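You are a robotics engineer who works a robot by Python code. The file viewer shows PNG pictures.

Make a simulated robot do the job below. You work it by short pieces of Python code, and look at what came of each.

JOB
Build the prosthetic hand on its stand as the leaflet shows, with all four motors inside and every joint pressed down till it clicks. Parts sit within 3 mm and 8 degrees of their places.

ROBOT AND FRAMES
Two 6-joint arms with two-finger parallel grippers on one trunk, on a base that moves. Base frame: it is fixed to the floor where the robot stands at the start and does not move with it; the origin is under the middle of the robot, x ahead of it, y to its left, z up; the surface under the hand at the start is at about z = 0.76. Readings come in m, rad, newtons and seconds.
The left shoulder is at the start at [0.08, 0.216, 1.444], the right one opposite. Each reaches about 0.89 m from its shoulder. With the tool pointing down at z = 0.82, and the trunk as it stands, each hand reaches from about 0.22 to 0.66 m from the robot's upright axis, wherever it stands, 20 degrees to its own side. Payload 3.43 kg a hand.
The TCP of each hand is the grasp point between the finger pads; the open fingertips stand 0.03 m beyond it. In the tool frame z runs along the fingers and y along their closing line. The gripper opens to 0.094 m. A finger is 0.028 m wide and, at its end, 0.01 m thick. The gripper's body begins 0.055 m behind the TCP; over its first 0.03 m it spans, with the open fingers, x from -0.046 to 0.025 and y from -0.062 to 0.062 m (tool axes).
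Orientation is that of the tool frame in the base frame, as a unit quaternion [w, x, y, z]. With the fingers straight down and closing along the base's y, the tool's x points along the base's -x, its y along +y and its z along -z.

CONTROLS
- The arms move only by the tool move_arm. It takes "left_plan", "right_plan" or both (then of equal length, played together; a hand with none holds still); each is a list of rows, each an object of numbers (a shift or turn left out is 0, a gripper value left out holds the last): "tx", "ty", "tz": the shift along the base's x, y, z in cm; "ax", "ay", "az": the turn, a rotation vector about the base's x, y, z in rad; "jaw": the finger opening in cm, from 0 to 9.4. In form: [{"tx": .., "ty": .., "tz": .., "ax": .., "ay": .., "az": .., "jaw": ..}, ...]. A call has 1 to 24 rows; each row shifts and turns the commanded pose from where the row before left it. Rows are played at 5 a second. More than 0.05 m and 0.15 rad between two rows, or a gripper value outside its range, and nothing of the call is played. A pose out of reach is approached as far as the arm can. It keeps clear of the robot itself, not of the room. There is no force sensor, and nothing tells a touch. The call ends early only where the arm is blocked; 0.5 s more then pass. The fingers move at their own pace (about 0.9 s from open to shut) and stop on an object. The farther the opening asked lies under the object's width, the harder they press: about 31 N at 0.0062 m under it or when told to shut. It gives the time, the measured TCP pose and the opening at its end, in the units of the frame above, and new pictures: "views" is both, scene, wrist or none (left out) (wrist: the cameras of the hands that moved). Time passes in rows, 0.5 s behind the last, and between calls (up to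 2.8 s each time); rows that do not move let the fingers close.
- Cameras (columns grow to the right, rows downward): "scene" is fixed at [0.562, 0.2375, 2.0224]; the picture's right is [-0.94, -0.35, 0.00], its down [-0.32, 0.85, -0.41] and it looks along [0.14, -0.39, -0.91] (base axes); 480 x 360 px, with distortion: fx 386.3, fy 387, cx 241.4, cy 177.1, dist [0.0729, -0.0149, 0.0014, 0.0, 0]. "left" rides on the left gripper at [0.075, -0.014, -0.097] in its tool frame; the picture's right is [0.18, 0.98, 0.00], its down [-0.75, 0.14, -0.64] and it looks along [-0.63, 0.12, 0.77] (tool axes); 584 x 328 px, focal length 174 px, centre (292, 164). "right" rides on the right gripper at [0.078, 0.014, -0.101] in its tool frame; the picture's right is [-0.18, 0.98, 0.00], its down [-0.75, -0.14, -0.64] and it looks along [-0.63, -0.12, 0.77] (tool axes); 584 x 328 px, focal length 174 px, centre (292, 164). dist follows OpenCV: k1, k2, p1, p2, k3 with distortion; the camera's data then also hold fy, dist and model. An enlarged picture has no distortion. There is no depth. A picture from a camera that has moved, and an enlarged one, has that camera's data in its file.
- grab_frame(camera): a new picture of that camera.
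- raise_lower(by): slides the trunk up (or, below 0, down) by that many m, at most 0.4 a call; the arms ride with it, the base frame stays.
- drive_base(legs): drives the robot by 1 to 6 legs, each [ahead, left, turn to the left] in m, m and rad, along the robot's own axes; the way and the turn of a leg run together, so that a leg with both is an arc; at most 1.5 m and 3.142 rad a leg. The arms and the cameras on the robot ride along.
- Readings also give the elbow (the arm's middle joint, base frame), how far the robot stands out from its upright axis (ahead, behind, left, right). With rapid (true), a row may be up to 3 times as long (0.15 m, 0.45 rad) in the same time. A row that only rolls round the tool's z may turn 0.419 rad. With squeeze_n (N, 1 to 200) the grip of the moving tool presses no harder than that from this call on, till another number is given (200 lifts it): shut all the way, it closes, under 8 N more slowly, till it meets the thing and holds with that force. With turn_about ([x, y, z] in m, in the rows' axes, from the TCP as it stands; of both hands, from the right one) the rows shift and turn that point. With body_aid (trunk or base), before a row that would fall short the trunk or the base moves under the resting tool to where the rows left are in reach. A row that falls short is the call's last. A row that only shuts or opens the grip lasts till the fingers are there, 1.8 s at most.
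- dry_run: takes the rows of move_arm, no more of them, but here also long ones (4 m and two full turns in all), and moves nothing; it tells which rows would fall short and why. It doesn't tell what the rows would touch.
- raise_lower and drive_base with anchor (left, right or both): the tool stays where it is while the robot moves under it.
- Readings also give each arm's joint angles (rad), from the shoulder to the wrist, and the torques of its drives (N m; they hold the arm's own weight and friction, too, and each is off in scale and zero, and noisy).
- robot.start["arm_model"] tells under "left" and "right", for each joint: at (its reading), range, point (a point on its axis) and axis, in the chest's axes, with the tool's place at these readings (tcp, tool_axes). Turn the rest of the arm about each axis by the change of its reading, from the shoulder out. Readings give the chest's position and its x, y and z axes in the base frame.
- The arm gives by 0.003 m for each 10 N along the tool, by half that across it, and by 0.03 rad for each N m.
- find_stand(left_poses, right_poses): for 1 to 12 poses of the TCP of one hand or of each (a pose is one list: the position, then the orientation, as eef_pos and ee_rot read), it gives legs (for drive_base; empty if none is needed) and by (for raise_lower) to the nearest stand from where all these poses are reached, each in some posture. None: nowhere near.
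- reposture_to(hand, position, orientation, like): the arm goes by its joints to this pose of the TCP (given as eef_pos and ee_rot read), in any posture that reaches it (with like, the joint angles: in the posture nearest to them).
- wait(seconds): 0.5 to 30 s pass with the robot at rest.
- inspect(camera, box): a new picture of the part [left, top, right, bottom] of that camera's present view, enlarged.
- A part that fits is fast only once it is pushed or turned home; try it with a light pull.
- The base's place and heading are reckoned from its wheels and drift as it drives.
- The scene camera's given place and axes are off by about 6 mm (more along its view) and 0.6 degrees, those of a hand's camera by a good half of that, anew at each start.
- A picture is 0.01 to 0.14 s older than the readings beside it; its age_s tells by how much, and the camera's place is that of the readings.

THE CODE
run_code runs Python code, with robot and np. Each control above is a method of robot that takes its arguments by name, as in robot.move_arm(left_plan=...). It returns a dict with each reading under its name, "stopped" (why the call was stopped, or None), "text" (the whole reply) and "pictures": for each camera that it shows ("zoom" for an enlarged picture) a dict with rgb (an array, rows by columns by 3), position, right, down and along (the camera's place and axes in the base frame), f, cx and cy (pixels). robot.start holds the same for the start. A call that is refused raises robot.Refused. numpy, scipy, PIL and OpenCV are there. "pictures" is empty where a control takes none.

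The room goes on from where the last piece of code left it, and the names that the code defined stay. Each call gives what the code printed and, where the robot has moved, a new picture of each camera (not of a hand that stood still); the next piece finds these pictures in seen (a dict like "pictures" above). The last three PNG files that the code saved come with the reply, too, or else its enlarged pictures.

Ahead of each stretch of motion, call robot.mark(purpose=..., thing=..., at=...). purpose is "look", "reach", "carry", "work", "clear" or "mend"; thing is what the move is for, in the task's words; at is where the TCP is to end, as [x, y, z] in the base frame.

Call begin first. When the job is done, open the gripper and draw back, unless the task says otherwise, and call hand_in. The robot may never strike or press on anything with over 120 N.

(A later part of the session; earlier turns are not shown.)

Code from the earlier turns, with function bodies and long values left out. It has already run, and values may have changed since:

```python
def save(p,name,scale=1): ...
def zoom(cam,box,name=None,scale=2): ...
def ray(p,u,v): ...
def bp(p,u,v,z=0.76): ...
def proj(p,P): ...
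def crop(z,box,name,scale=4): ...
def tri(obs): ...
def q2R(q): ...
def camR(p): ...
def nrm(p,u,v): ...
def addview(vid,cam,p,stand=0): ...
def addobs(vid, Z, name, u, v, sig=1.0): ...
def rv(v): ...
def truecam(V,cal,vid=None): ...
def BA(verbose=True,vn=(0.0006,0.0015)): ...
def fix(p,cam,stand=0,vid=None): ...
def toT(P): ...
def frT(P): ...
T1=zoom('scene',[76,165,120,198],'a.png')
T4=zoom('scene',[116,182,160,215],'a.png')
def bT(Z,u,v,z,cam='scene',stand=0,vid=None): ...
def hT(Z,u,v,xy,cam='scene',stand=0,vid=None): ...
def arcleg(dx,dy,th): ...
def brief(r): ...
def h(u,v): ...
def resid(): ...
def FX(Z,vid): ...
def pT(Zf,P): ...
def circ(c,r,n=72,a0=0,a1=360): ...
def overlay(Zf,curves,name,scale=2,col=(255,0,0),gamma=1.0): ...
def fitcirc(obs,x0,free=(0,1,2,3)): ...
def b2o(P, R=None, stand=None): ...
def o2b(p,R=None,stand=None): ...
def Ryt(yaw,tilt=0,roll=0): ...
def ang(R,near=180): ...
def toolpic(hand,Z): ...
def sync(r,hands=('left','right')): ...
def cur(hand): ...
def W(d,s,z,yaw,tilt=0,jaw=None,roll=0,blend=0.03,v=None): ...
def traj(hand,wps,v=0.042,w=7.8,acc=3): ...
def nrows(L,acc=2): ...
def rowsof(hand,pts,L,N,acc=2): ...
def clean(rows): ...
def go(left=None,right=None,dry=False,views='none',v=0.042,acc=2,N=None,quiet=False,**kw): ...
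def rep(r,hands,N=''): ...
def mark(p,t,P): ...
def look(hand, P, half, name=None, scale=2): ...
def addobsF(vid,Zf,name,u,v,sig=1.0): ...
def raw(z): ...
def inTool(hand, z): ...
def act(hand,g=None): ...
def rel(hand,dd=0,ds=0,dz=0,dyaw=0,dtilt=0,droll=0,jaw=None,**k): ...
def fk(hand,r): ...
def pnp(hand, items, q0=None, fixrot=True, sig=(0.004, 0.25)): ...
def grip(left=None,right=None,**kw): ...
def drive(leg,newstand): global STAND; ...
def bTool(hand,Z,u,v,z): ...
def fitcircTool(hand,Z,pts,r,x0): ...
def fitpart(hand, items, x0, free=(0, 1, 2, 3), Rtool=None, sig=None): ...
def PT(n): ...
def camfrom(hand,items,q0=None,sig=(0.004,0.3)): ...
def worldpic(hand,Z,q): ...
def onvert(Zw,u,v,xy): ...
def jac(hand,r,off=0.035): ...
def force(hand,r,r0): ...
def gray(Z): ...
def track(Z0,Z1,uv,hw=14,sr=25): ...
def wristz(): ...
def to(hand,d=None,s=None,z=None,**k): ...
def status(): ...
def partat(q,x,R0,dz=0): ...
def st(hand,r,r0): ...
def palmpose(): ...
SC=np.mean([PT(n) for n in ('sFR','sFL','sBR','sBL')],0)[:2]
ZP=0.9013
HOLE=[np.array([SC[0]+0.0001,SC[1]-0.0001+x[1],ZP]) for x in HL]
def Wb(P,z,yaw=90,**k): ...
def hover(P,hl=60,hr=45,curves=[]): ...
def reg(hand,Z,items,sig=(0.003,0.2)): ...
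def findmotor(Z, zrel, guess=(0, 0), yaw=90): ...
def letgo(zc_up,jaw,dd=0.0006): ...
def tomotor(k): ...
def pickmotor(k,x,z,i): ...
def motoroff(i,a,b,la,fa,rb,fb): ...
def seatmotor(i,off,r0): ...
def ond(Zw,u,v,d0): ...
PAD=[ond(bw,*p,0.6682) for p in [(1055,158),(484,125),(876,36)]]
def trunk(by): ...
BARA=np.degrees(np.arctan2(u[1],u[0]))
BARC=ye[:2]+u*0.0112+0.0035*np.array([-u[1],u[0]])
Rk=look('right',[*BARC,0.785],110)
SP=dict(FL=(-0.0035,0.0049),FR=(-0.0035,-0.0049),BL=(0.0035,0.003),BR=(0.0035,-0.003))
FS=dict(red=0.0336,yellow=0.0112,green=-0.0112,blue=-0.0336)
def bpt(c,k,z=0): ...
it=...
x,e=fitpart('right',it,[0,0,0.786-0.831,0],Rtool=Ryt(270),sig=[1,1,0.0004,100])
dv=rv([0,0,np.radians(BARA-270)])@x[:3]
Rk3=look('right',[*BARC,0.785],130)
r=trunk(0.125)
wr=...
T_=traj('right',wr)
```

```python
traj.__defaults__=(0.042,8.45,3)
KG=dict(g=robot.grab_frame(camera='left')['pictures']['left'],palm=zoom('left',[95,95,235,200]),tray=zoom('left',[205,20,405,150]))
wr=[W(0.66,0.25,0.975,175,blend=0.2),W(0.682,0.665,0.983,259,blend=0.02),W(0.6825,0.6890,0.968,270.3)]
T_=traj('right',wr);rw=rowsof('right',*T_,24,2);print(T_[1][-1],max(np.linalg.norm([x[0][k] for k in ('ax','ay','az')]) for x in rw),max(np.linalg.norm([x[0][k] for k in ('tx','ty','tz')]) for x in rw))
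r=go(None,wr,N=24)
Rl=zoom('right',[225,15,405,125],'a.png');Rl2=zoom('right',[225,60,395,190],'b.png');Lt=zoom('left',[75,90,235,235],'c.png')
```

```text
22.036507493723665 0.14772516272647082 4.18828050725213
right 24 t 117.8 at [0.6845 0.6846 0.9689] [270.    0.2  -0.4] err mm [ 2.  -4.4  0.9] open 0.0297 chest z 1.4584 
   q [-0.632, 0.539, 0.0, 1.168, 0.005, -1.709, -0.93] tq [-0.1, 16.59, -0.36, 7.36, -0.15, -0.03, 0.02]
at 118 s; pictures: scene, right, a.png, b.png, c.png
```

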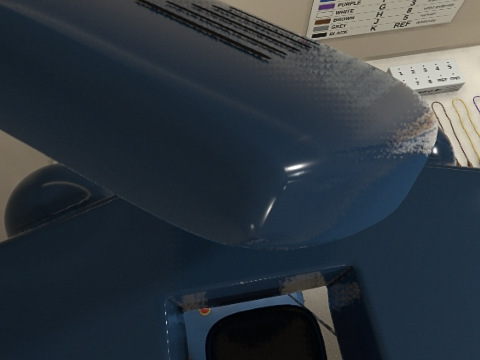

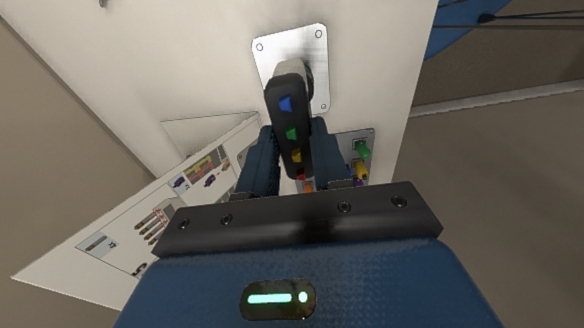

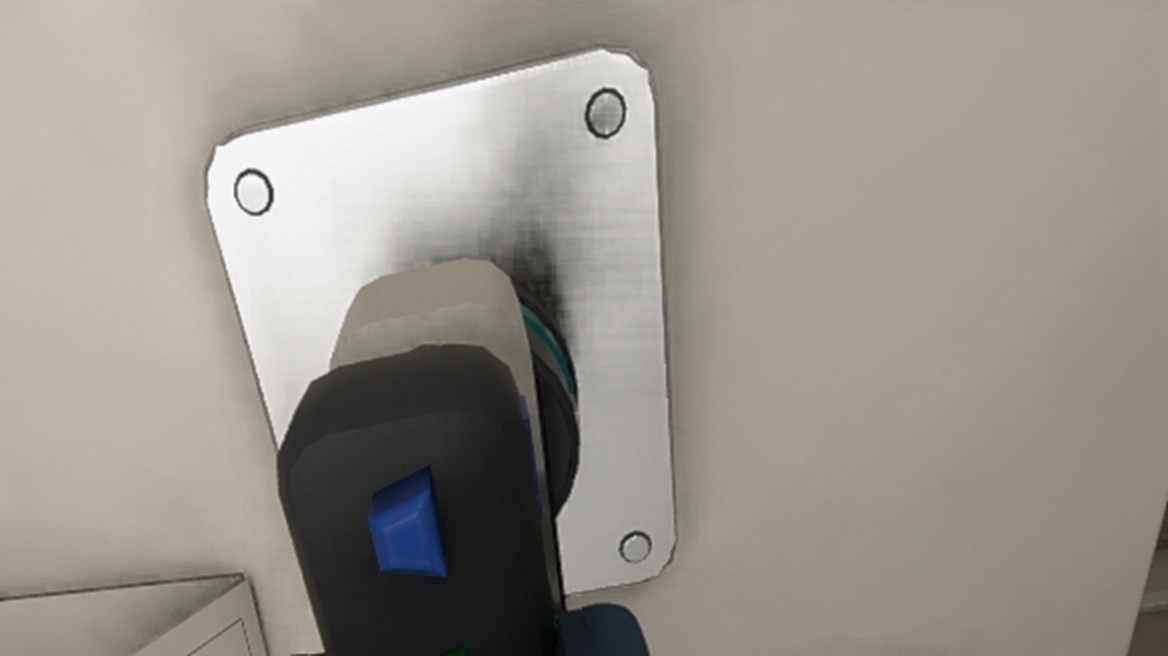

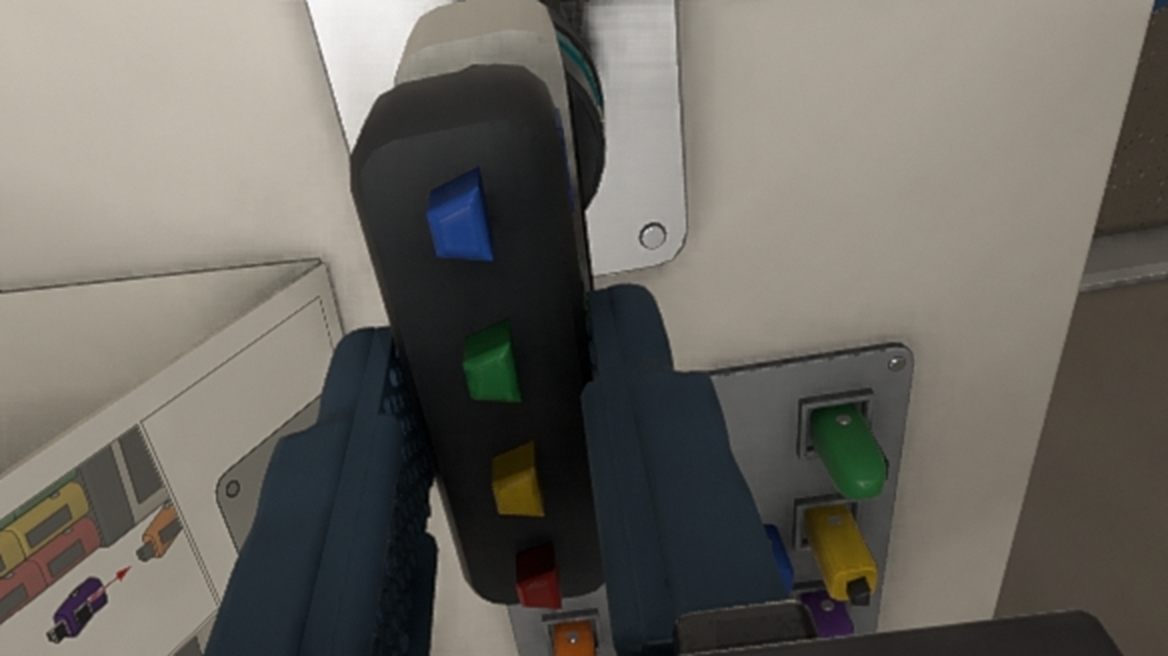

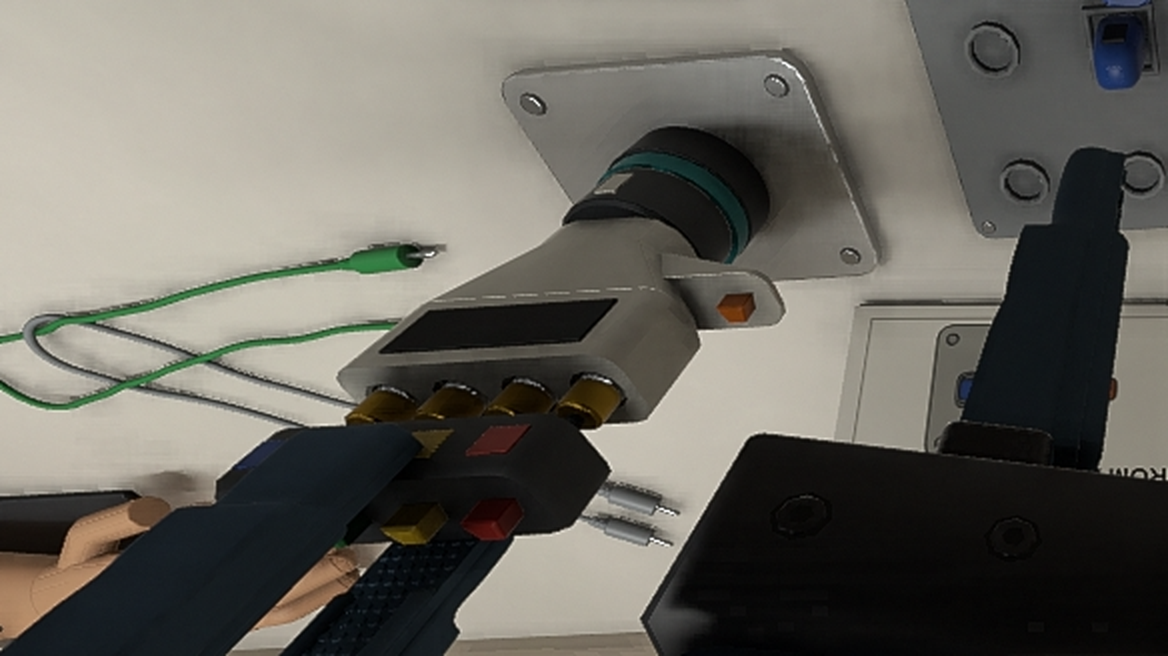

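```python
it=[(Rl2,bpt(c,k),*p) for c,k,p in [('blue','FR',(483,191)),('blue','FL',(493,261)),('blue','BR',(427,213)),('blue','BL',(436,256)),('green','FL',(521,402)),('green','BL',(470,398)),('green','BR',(463,364)),('yellow','FL',(544,517)),('yellow','BL',(497,512)),('red','FL',(561,609)),('red','BL',(521,605))]]
print(fitpart('right',it,[0,0,-0.014,0],Rtool=Ryt(270)));BARX,e=fitpart('right',it,[0,0,-0.014,0],Rtool=Ryt(270),sig=[1,1,0.0005,100]);print(BARX,e)
def barpose(A,B,pk):
    q,e=pnp('right',[(A,PT('sBR'),*pk[0]),(A,PT('sFR'),*pk[1]),(A,PT('sFL'),*pk[2]),(B,PT('tFR'),*pk[3]),(B,PT('vGt'),*pk[4])],act('right'))
    f=partat(q,BARX,Ryt(270),-0.029);print(q,e,'foot',f,'off',np.round((f-[HOLE[0][0],SC[1],ZP])*1000,1));return q,f
pk0=[(253,193),(606,113),(636,547),(897,361),(843,419)]
q,f=barpose(Rl,Rl2,pk0)
ql,e=pnp('left',[(Lt,PT(n),*p) for n,p in [('sFR',(531,105)),('sFL',(775,87)),('sBL',(849,257)),('tBR',(988,227))]],act('left'));Ltw=worldpic('left',Lt,ql)
Q=rv([0,0,np.radians(q[3]-270+BARX[3])]);top=partat(q,BARX,Ryt(270))
Lt2=zoom('left',[100,150,185,225]);overlay(worldpic('left',Lt2,ql),[(top+Q@np.array(bpt(c,k)))[None] for c in ('red','yellow') for k in SP]+[circ(x+[0,0,0.0135],0.0064,20) for x in HOLE],'a.png',gamma=.6);
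```

```text
(array([ 0.0002,  0.0014, -0.0149, -0.0751]), np.float64(2.1))
[ 0.0002  0.0012 -0.0144 -0.0863] 2.1
[  0.6862   0.6849   0.9685 269.9797   0.3321  -0.2331] 0.8 foot [0.6861 0.6864 0.9251] off [ 2.2 -0.4 23.8]
at 118 s; pictures: a.png
```

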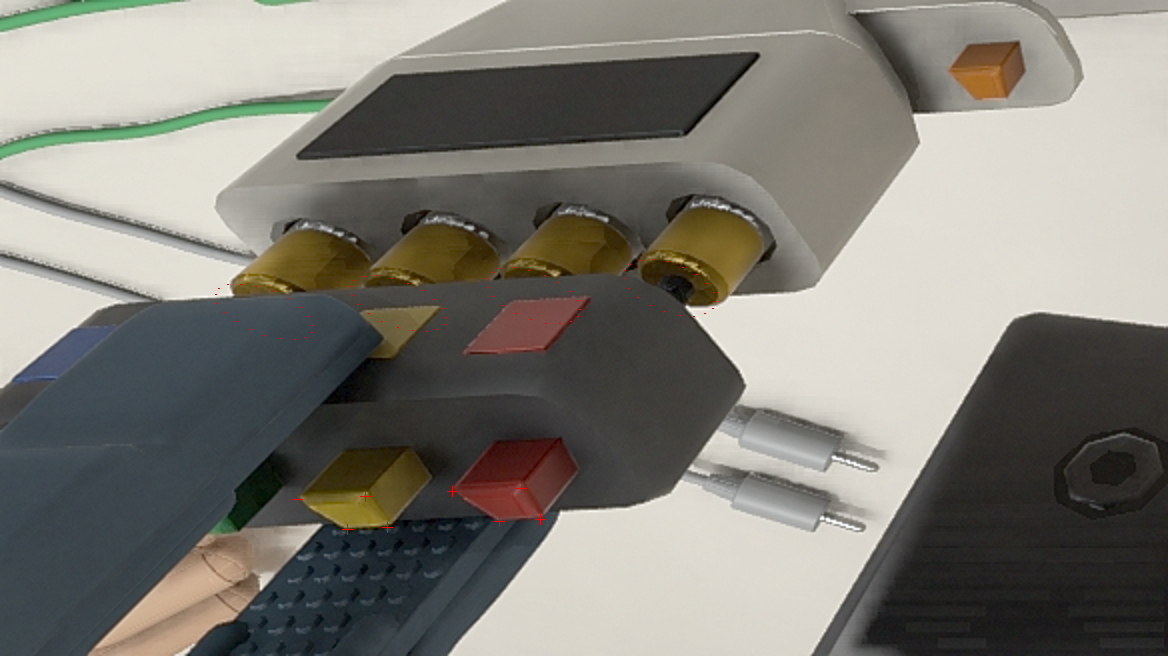

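```python
r0=r
mark('carry','knuckle bar',[*SC,0.945])
r=go(None,[rel('right',-0.0019,0.0004,-0.009)],v=0.008,acc=1,quiet=True);F=st('right',r,r0)
def barnow():
    A=zoom('right',[225,15,405,125]);B=zoom('right',[225,60,395,190])
    pk=[track(Rl,A,pk0[0],16),track(Rl,A,pk0[1],16),track(Rl,A,pk0[2],12),track(Rl2,B,pk0[3],10),track(Rl2,B,pk0[4],10)]
    save(zoom('left',[100,150,185,225]),'a.png',2);return barpose(A,B,pk)
q,f=barnow()
```

```text
cmd [0.6806 0.6894 0.959 ] read [0.6816 0.6877 0.9604] F [ 0.2 -0.3  0.4] open 0.0297 [-0.1, 16.44, -0.26, 7.23, -0.04, -0.02, 0.09]
[  0.6824   0.6858   0.961  270.0043   0.4256  -0.1211] 0.9 foot [0.6825 0.6874 0.9176] off [-1.4  0.6 16.3]
at 119 s; pictures: scene, right, a.png
```

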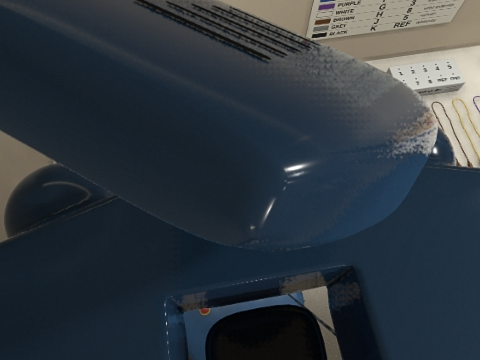

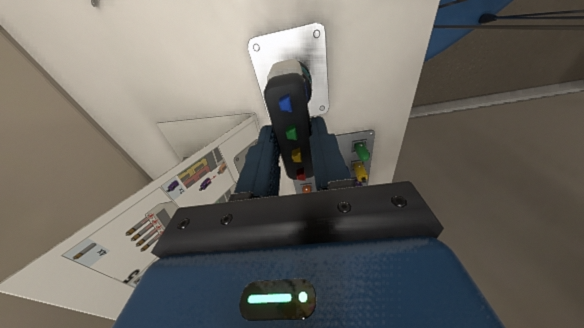

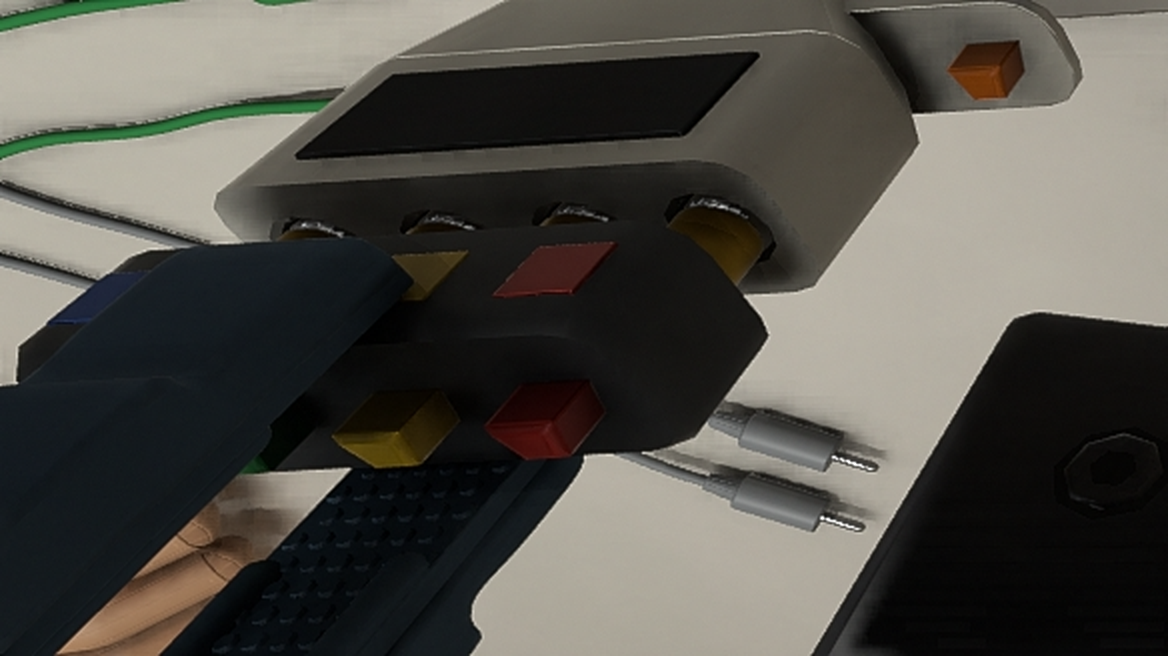

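```python
r=go(None,[rel('right',0.0006,-0.0003,-0.002,blend=0.001),rel('right',0.0006,-0.0003,-0.010)],v=0.006,acc=1,quiet=True);F=st('right',r,r0);q,f=barnow()
```

```text
cmd [0.6812 0.6891 0.949 ] read [0.683  0.6856 0.9506] F [ 0.4 -0.  -0. ] open 0.0297 [-0.3, 15.67, -0.3, 7.86, -0.09, -0.08, 0.08]
[  0.6847   0.6849   0.9501 269.9064   0.3827  -0.2709] 0.6 foot [0.6847 0.6864 0.9067] off [ 0.8 -0.3  5.4]
at 120 s; pictures: scene, right, a.png
```

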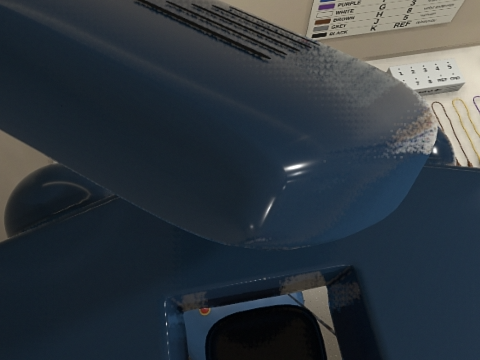

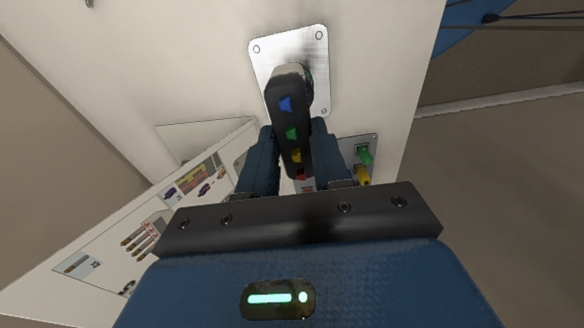

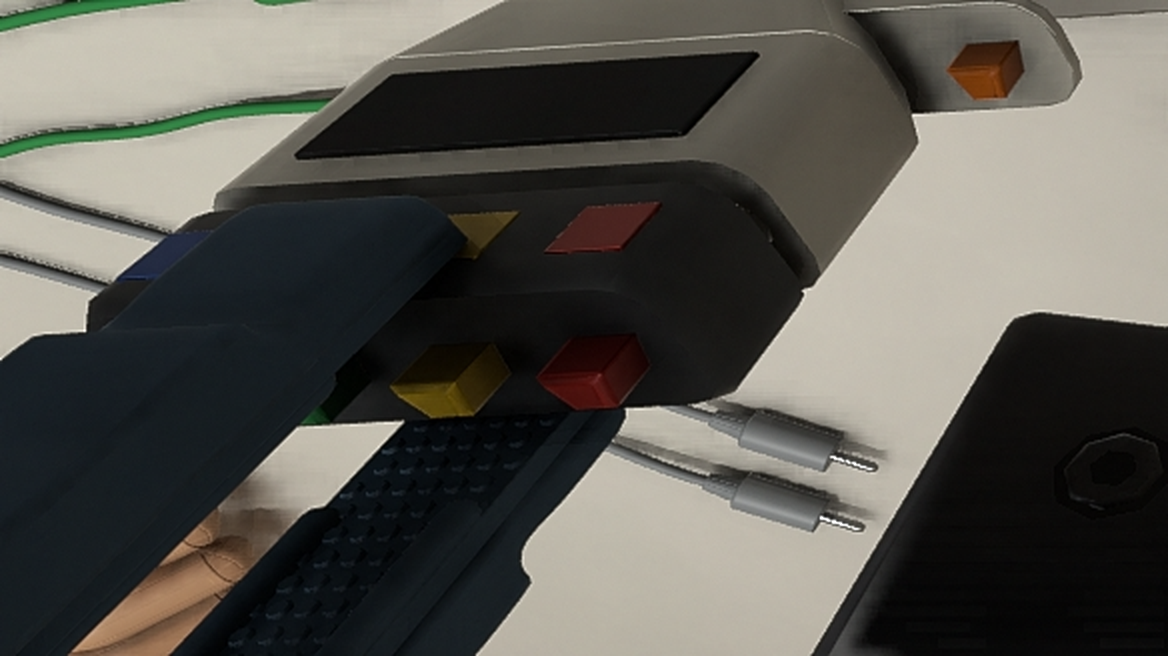

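```python
mark('work','knuckle bar',[*SC,0.944])
r=go(None,[rel('right',0,0,-0.006,blend=0.002),rel('right',-0.0016,-0.0012,-0.0205)],v=0.006,acc=1,quiet=True);F=st('right',r,r0);q,f=barnow()
```

```text
cmd [0.6796 0.6879 0.9285] read [0.682  0.6872 0.9444] F [-0.7 -4.2 29.9] open 0.0297 [-1.59, 2.54, -0.27, -1.67, 0.6, 0.66, 0.08]
[  0.6832   0.6854   0.9457 269.9674   0.3118   0.5888] 0.9 foot [0.6839 0.6868 0.9023] off [-0.1  0.1  1. ]
at 121 s; pictures: scene, right, a.png
```

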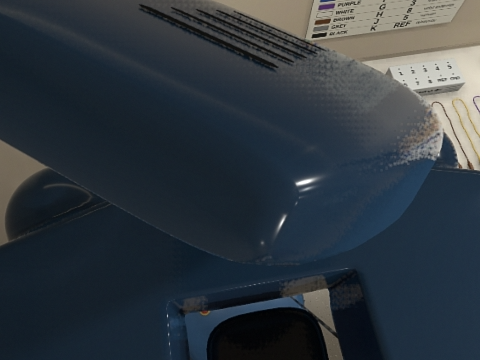

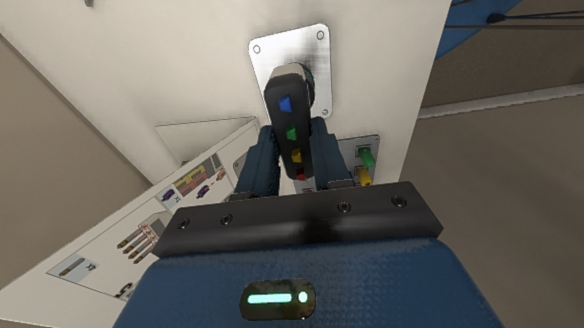

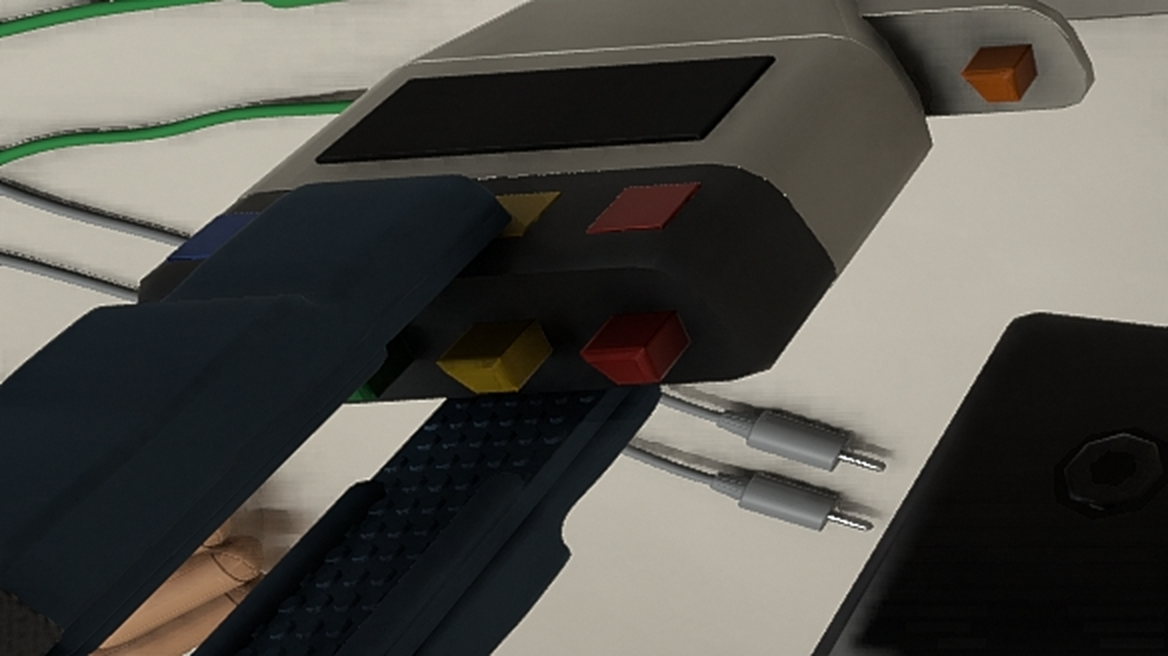

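```python
GD=[0.5743,0.634,0.6939];GS=[0.8316,0.884,0.9366,0.9893,1.0419]
for nm,Z,c,xy in [('green',T1,[(136,220),(200,214),(148,184),(185,181)],(GD[2],GS[4])),('red',T1,[(825,478),(890,472),(836,442),(873,438)],(GD[1],GS[2])),('yellow',T4,[(320,403),(385,397),(331,366),(368,363)],(GD[0],GS[1]))]:
    print(nm,onvert(fix(Z,'scene'),*np.mean(c,0),xy))
BB=np.mean([PT('B%d'%i) for i in (1,2,3,4)],0);print(BB)
mark('clear','knuckle bar',[0.60,0.45,0.985])
r=go(None,[to('right',0.6812,0.6880,0.9415)],v=0.005,acc=1,quiet=True);F=st('right',r,r0)
r=grip(right=0.048)
wr=[to('right',z=0.985,blend=0.02),W(0.60,0.45,0.985,192)]
wl=[W(BB[0],BB[1]+0.003,0.90,175.5,blend=0.02,jaw=0.032),W(BB[0],BB[1]+0.003,0.856,175.5)]
go(wl,wr,dry=True)
mark('reach','blue finger base',[*BB[:2],0.856])
r=go(wl,wr)
a=look('left',BB,60);overlay(a,[PT('B%d'%i)[None] for i in (1,2,3,4)],'a.png',gamma=.65)
RO=zoom('right',[400,50,584,250],'b.png');RO2=zoom('right',[440,150,540,215],'c.png')
```

```text
green [0.6943 1.0414 0.8119]
red [0.634  0.9366 0.8103]
yellow [0.5743 0.884  0.8148]
[0.6043 0.8914 0.8007]
cmd [0.6812 0.688  0.9415] read [0.6823 0.6868 0.9444] F [2.  1.  1.7] open 0.0297 [0.31, 14.03, -0.36, 6.56, 0.06, -0.56, 0.04]
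right opening 0.0475 t 122.7 None
13 rows; every row is in reach
left 13 t 125.9 at [0.6046 0.8925 0.8533] [175.5  -0.3   0. ] err mm [ 0.2 -2.  -2.7] open 0.0325 chest z 1.4591 
   q [0.262, 0.037, 0.0, 1.531, -0.003, -1.573, -0.349] tq [-0.19, 6.89, 0.52, 9.83, -0.09, 0.0, 0.1]
right 13 t 125.9 at [0.601  0.4505 0.9862] [191.7   0.    0. ] err mm [1.  0.5 1.2] open 0.0475 chest z 1.4591 
   q [-0.234, 0.038, 0.0, 1.944, 0.0, -1.983, 0.038] tq [0.03, 8.08, -0.3, 6.87, -0.1, -0.06, 0.02]
at 126 s; pictures: scene, right, left, a.png, b.png, c.png
```

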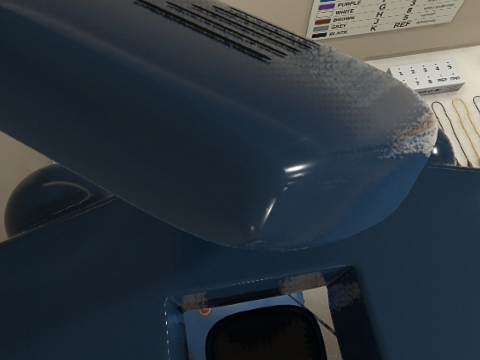

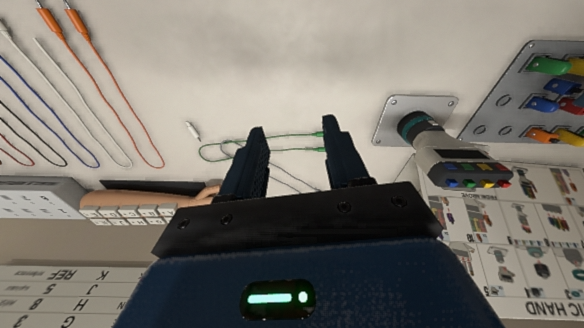

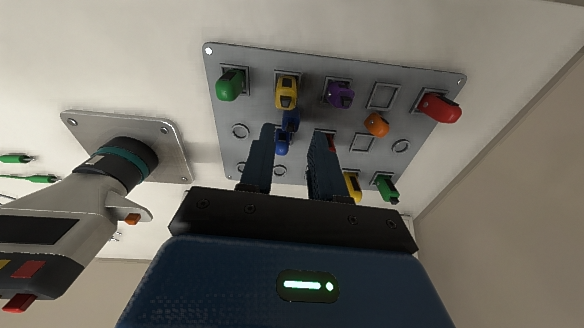

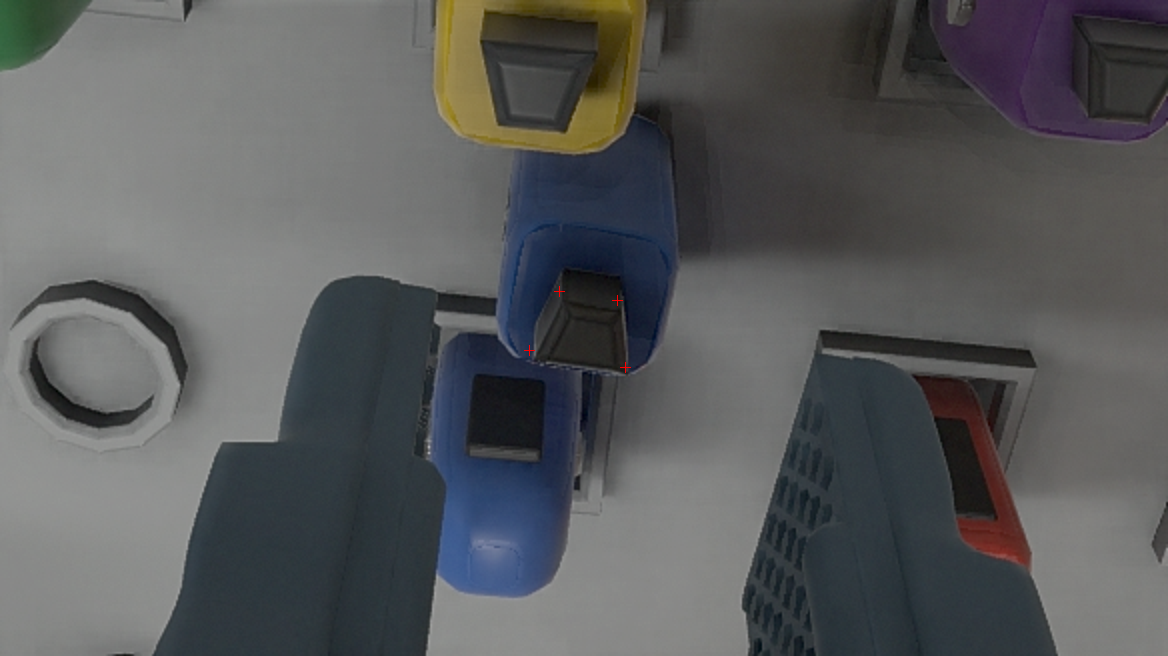

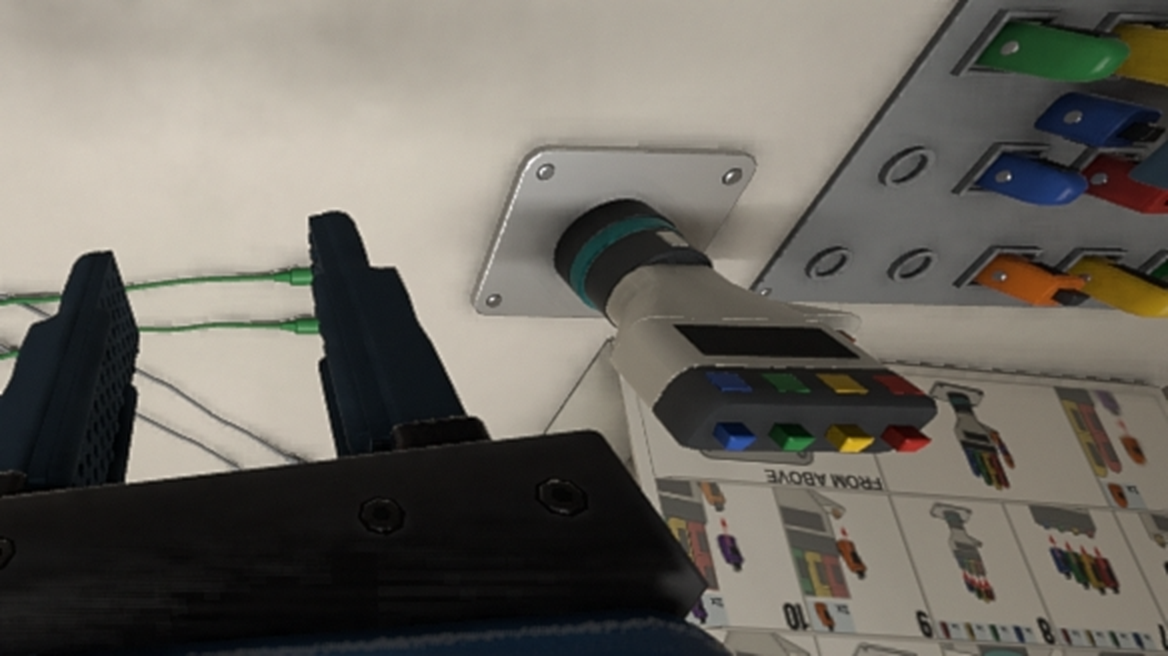

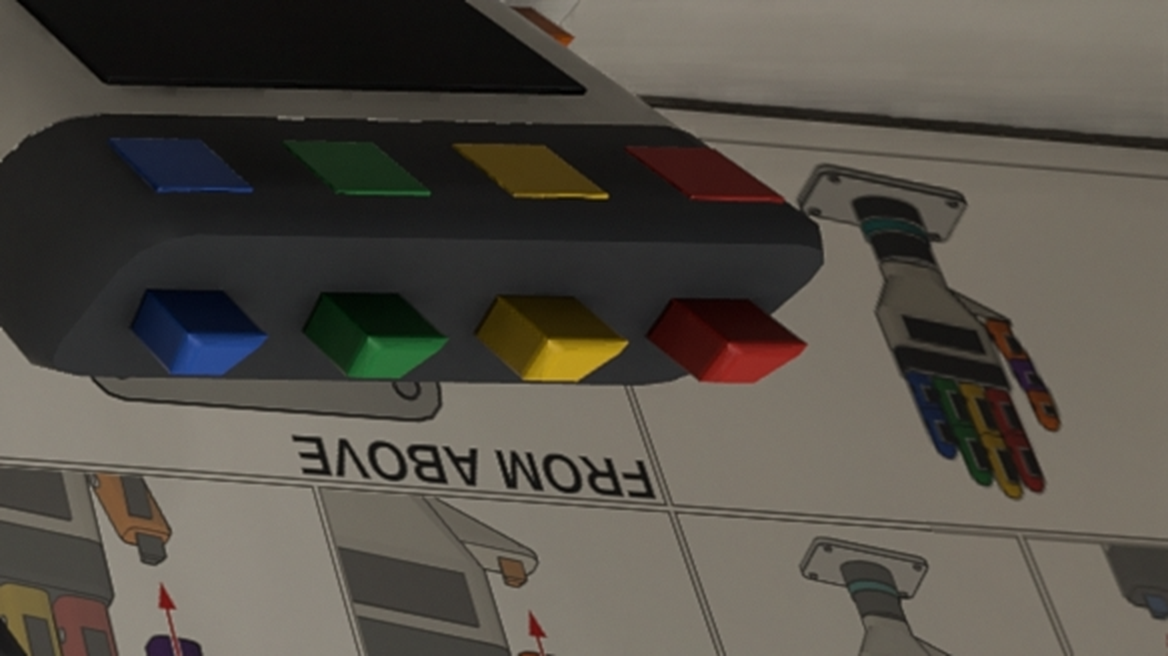

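```python
qo,e=pnp('right',[(RO,PT(n),*p) for n,p in [('sFR',(546,173)),('sFL',(733,177)),('sBR',(493,301)),('tBR',(766,292)),('vGt',(1010,48))]]+[(RO2,PAD[0],585,93),(RO2,PAD[1],107,82)],act('right'));print(qo,e)
ROw=worldpic('right',RO2,qo);AX=np.array([HOLE[0][0],SC[1]])
for c,p,pb in [('blue',(267,337),(226,291)),('green',(447,338),(401,293)),('yellow',(628,342),(576,297)),('red',(807,344),(754,299))]:
    xy=AX+np.array(bpt(c,'FL')[:2]);print(c,onvert(ROw,*p,xy),onvert(ROw,*pb,xy),xy)
def pegfit(Z,pk,yaw,z0=None,tilt=0,sz=0.0005):
    it=[(Z,(*SP[k],0),*p) for k,p in pk.items()]
    x,e=fitpart('left',it,[0,0,z0 if z0 is not None else -0.01,0],Rtool=Ryt(yaw,tilt),sig=[1,1,sz if z0 is not None else 1,100]);print('peg rel',np.round(x[:3]*1000,1),'yaw',round(x[3],1),e);return x
q,e=pnp('left',[(a,PT(n),*p) for n,p in [('YFR',(481,37)),('YFL',(597,52)),('YBR',(498,124)),('YBL',(566,133)),('B2',(533,361)),('B1',(628,375)),('B4',(561,303)),('B3',(622,311))]],act('left'));print(q,e)
x=pegfit(a,dict(FL=(533,361),FR=(628,375),BL=(561,303),BR=(622,311)),0,0.8007-q[2])
dv=rv([0,0,np.radians(175.5)])@x[:3];print(dv)
mark('reach','blue finger base',[*BB[:2],0.81])
r=go([rel('left',dv[0]*.7,dv[1]*.7,0.8095-q[2],x[3],jaw=0.029)],v=0.02,quiet=True);rep(r,['left'])
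a=look('left',BB,60);overlay(a,[],'a.png',gamma=.65);
```

```text
[  0.6026   0.4492   0.985  191.9192   0.1733  -0.0095] 0.7
blue [0.6809 0.6577 0.9304] [0.6806 0.6579 0.9226] [0.6804 0.6581]
green [0.6807 0.6803 0.9302] [0.6805 0.6804 0.9225] [0.6804 0.6805]
yellow [0.6805 0.7028 0.9303] [0.6804 0.7029 0.9226] [0.6804 0.7029]
red [0.6803 0.7253 0.9302] [0.68   0.7255 0.9227] [0.6804 0.7253]
[  0.6049   0.8929   0.8514 175.634   -0.3833  -0.0339] 1.2
peg rel [  0.    1.5 -50.6] yaw 1.3 0.4
[-0.0001 -0.0015 -0.0506]
left  t 127.6 at [0.6041 0.8913 0.8126] [176.6  -0.1  -0.1] err mm [-0.2 -2.1 -1.5] open 0.0295 chest z 1.4591 
   q [0.258, 0.056, 0.0, 1.375, 0.0, -1.433, -0.325] tq [0.35, 7.51, 0.21, 8.7, -0.08, -0.12, 0.01]
at 128 s; pictures: scene, left, a.png
```

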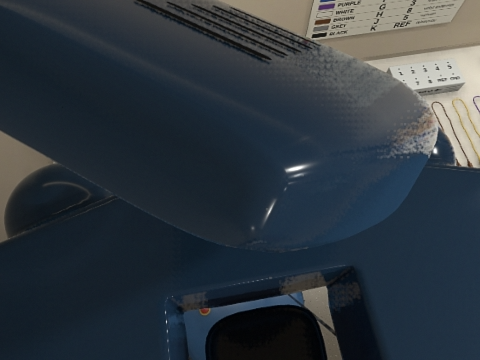

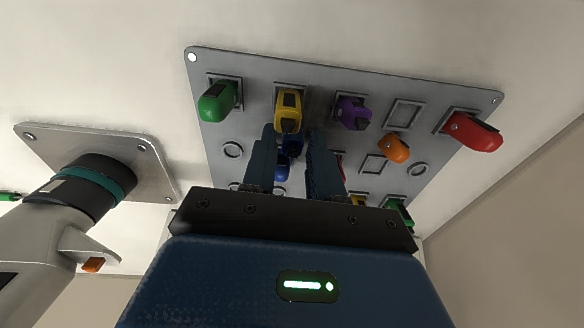

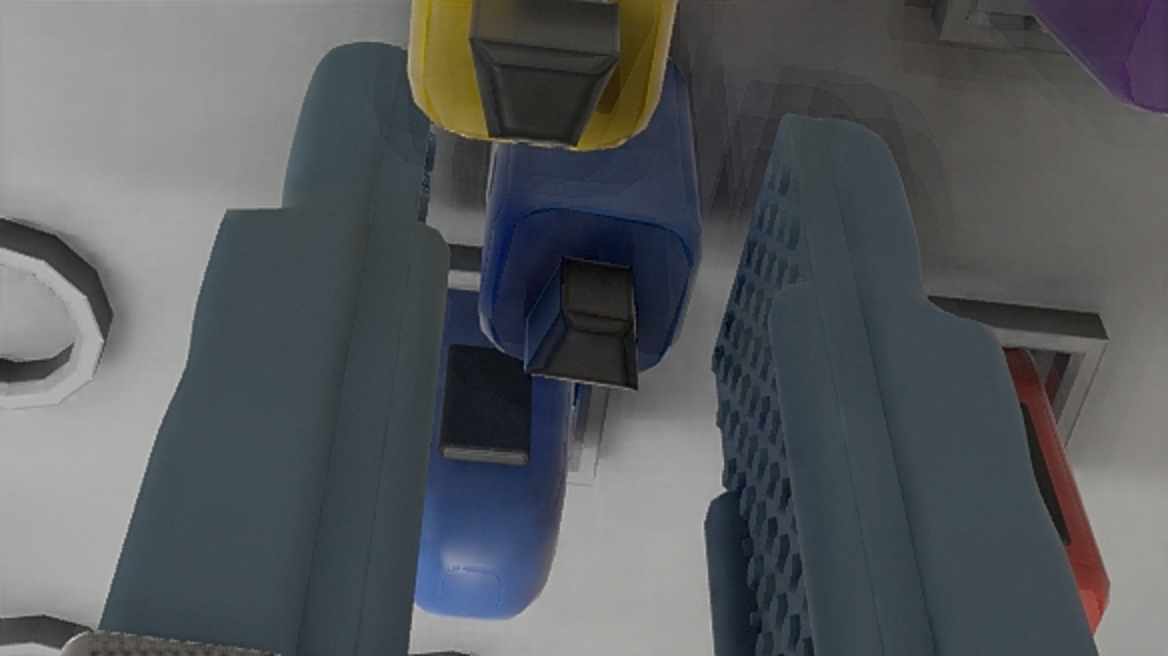

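```python
r=grip(left=0)
ZB=0.9226;PEG={c:np.array([AX[0]+0.0001,AX[1]+FS[c]-0.0001,ZB]) for c in FS}
P=PEG['blue']+[-0.0005,0.002,0]
wl=[to('left',z=0.875,blend=0.03),W(0.655,0.80,0.99,95,blend=0.05),W(P[0],P[1]+0.02,1.0,15,blend=0.015),W(P[0],P[1],0.988,0)]
T_=traj('left',wl);print(T_[1][-1]);go(wl,dry=True)
wl=[rel('left',dz=0.065,dyaw=-10,blend=0.03),W(0.655,0.80,0.99,95,blend=0.05),W(P[0],P[1]+0.02,1.0,15,blend=0.015),W(P[0],P[1],0.988,0)]
T_=traj('left',wl);print(T_[1][-1])
HB=zoom('left',[250,100,335,175]);overlay(HB,[],'a.png',gamma=.55);
```

```text
left opening 0.0172 t 128.4 None
21.907280745922765
24 rows; every row is in reach
21.135101030716953
at 128 s; pictures: scene, left, a.png
```

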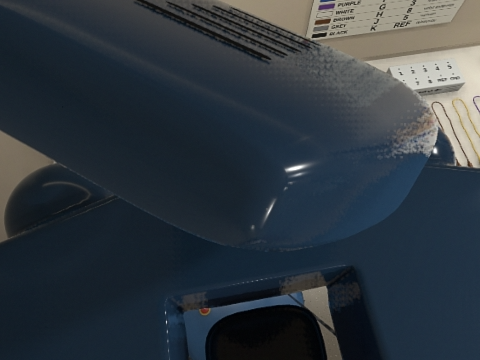

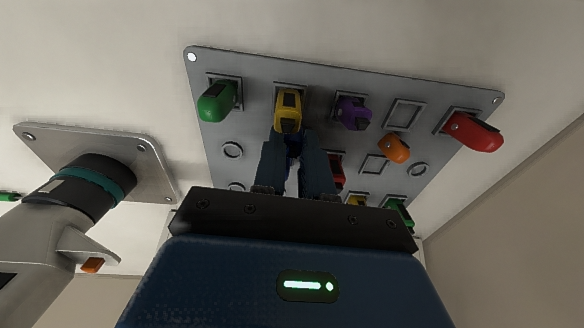

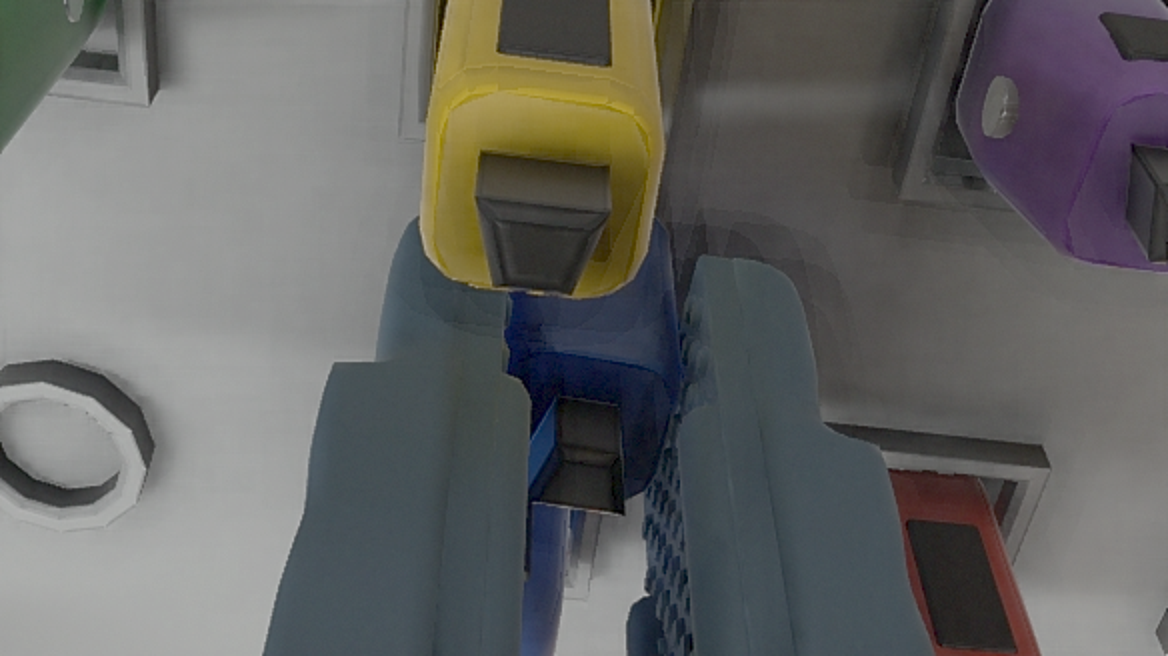

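```python
mark('carry','blue finger base',[*PEG['blue'][:2],0.986])
wl=[to('left',z=0.88,blend=0.025),W(0.655,0.80,0.99,95,blend=0.05),W(P[0],P[1]+0.02,1.0,15,blend=0.015),W(P[0],P[1],0.988,0)]
r=go(wl,N=24)
def hover2(P,box=[235,80,355,170],hr=42,g=0.6):
    a=zoom('left',box);a['raw']=a;b=look('right',P,hr);overlay(a,[],'a.png',gamma=g);overlay(b,[],'b.png',gamma=g);return a,b
a,b=hover2(PEG['blue']+[0,0.012,0.012],[215,75,375,170])
```

```text
left 24 t 133.7 at [0.6828 0.6539 0.9841] [-0.1 -0.5  0. ] err mm [-0.7 -1.2 -3.9] open 0.0172 chest z 1.4591 
   q [-0.325, 0.295, 0.0, 1.606, -0.002, -1.892, -2.829] tq [0.98, 11.15, 0.32, 10.05, -0.09, 0.06, 0.05]
at 134 s; pictures: scene, left, a.png, b.png
```

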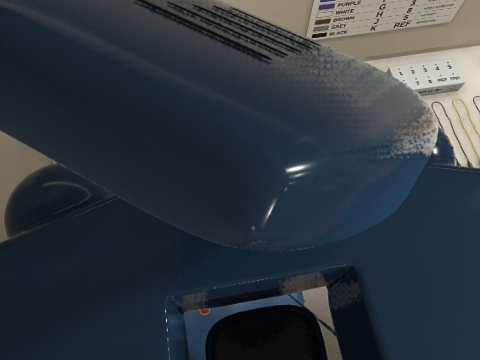

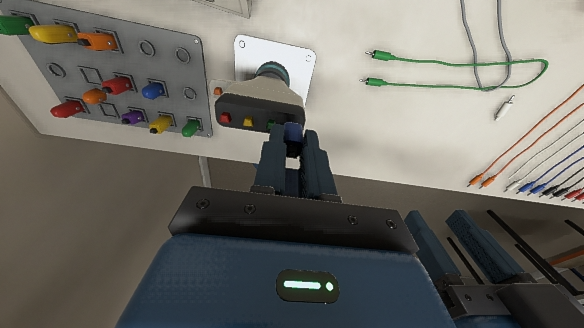

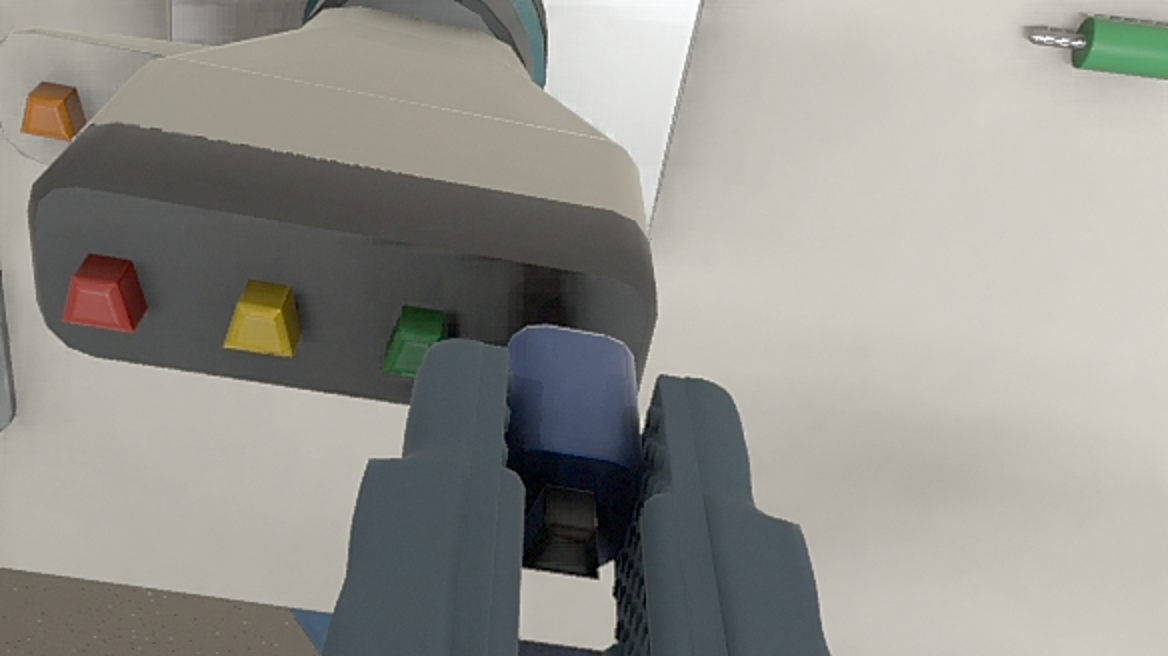

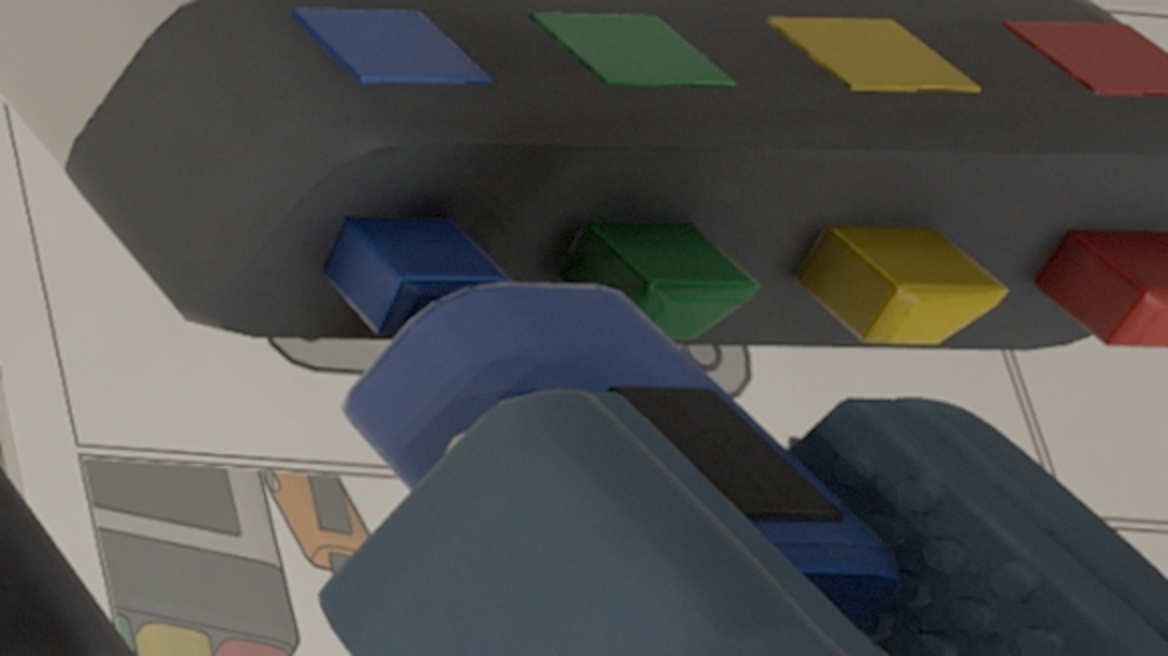

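```python
def pg(c,k,z=ZB+0.0077): return PEG[c]*[1,1,0]+[*SP[k],z]
def rrect(c,hd=0.009,hs=0.009,rr=0.004,n=6):
    P=[]
    for sx,sy,a0 in [(1,1,0),(-1,1,90),(-1,-1,180),(1,-1,270)]: P+=list(circ([c[0]+sx*(hd-rr),c[1]+sy*(hs-rr),c[2]],rr,n,a0,a0+90))
    P=np.array(P+[P[0]]);t=np.r_[0,np.cumsum(np.linalg.norm(np.diff(P,axis=0),axis=1))];u=np.linspace(0,t[-1],70);return np.stack([np.interp(u,t,P[:,j]) for j in range(3)],1)
xh=pegfit(HB,dict(FR=(625,515),BR=(621,460),BL=(563,454)),0,-0.0103,sz=0.0003)
ql,e,aw=reg('left',a,[(None,pg(c,k),*p) for c,k,p in [('red','FL',(62,322)),('red','FR',(131,332)),('red','BL',(81,283)),('red','BR',(124,289)),('yellow','FL',(223,347)),('yellow','FR',(291,357)),('yellow','BL',(241,308)),('yellow','BR',(284,314)),('green','FL',(382,372))]]+[(None,PT('g1'),1027,35)]);print(ql,e)
foot=partat(ql,xh,Ryt(0),-0.0387);print('foot',foot,'off',np.round((foot-PEG['blue'])*1000,1))
qr,e,bw=reg('right',b,[(None,pg('green','FL'),760,285),(None,pg('yellow','FL'),1006,291),(None,pg('blue','FR',ZB),346,218),(None,pg('green','FR',ZB),589,223),(None,pg('yellow','FR',ZB),831,227),(None,pg('red','FR',ZB),1069,232)]);print(qr,e)
overlay(bw,[rrect(foot),rrect(foot+[0,0,0.031]),rrect(PEG['blue'])],'b.png',gamma=.6);overlay(aw,[rrect(foot),rrect(foot+[0,0,0.031])],'a.png',gamma=.6);
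```

```text
peg rel [ -1.7  -0.5 -10.4] yaw 0.0 2.9
[ 0.6873  0.6543  0.986  -0.2535 -0.3537 -0.0808] 2.6
foot [0.6859 0.6537 0.9368] off [ 1.9  0.7 14.2]
[  0.6024   0.4502   0.9847 191.8269   0.2743   0.1061] 1.0
at 134 s; pictures: b.png, a.png
```

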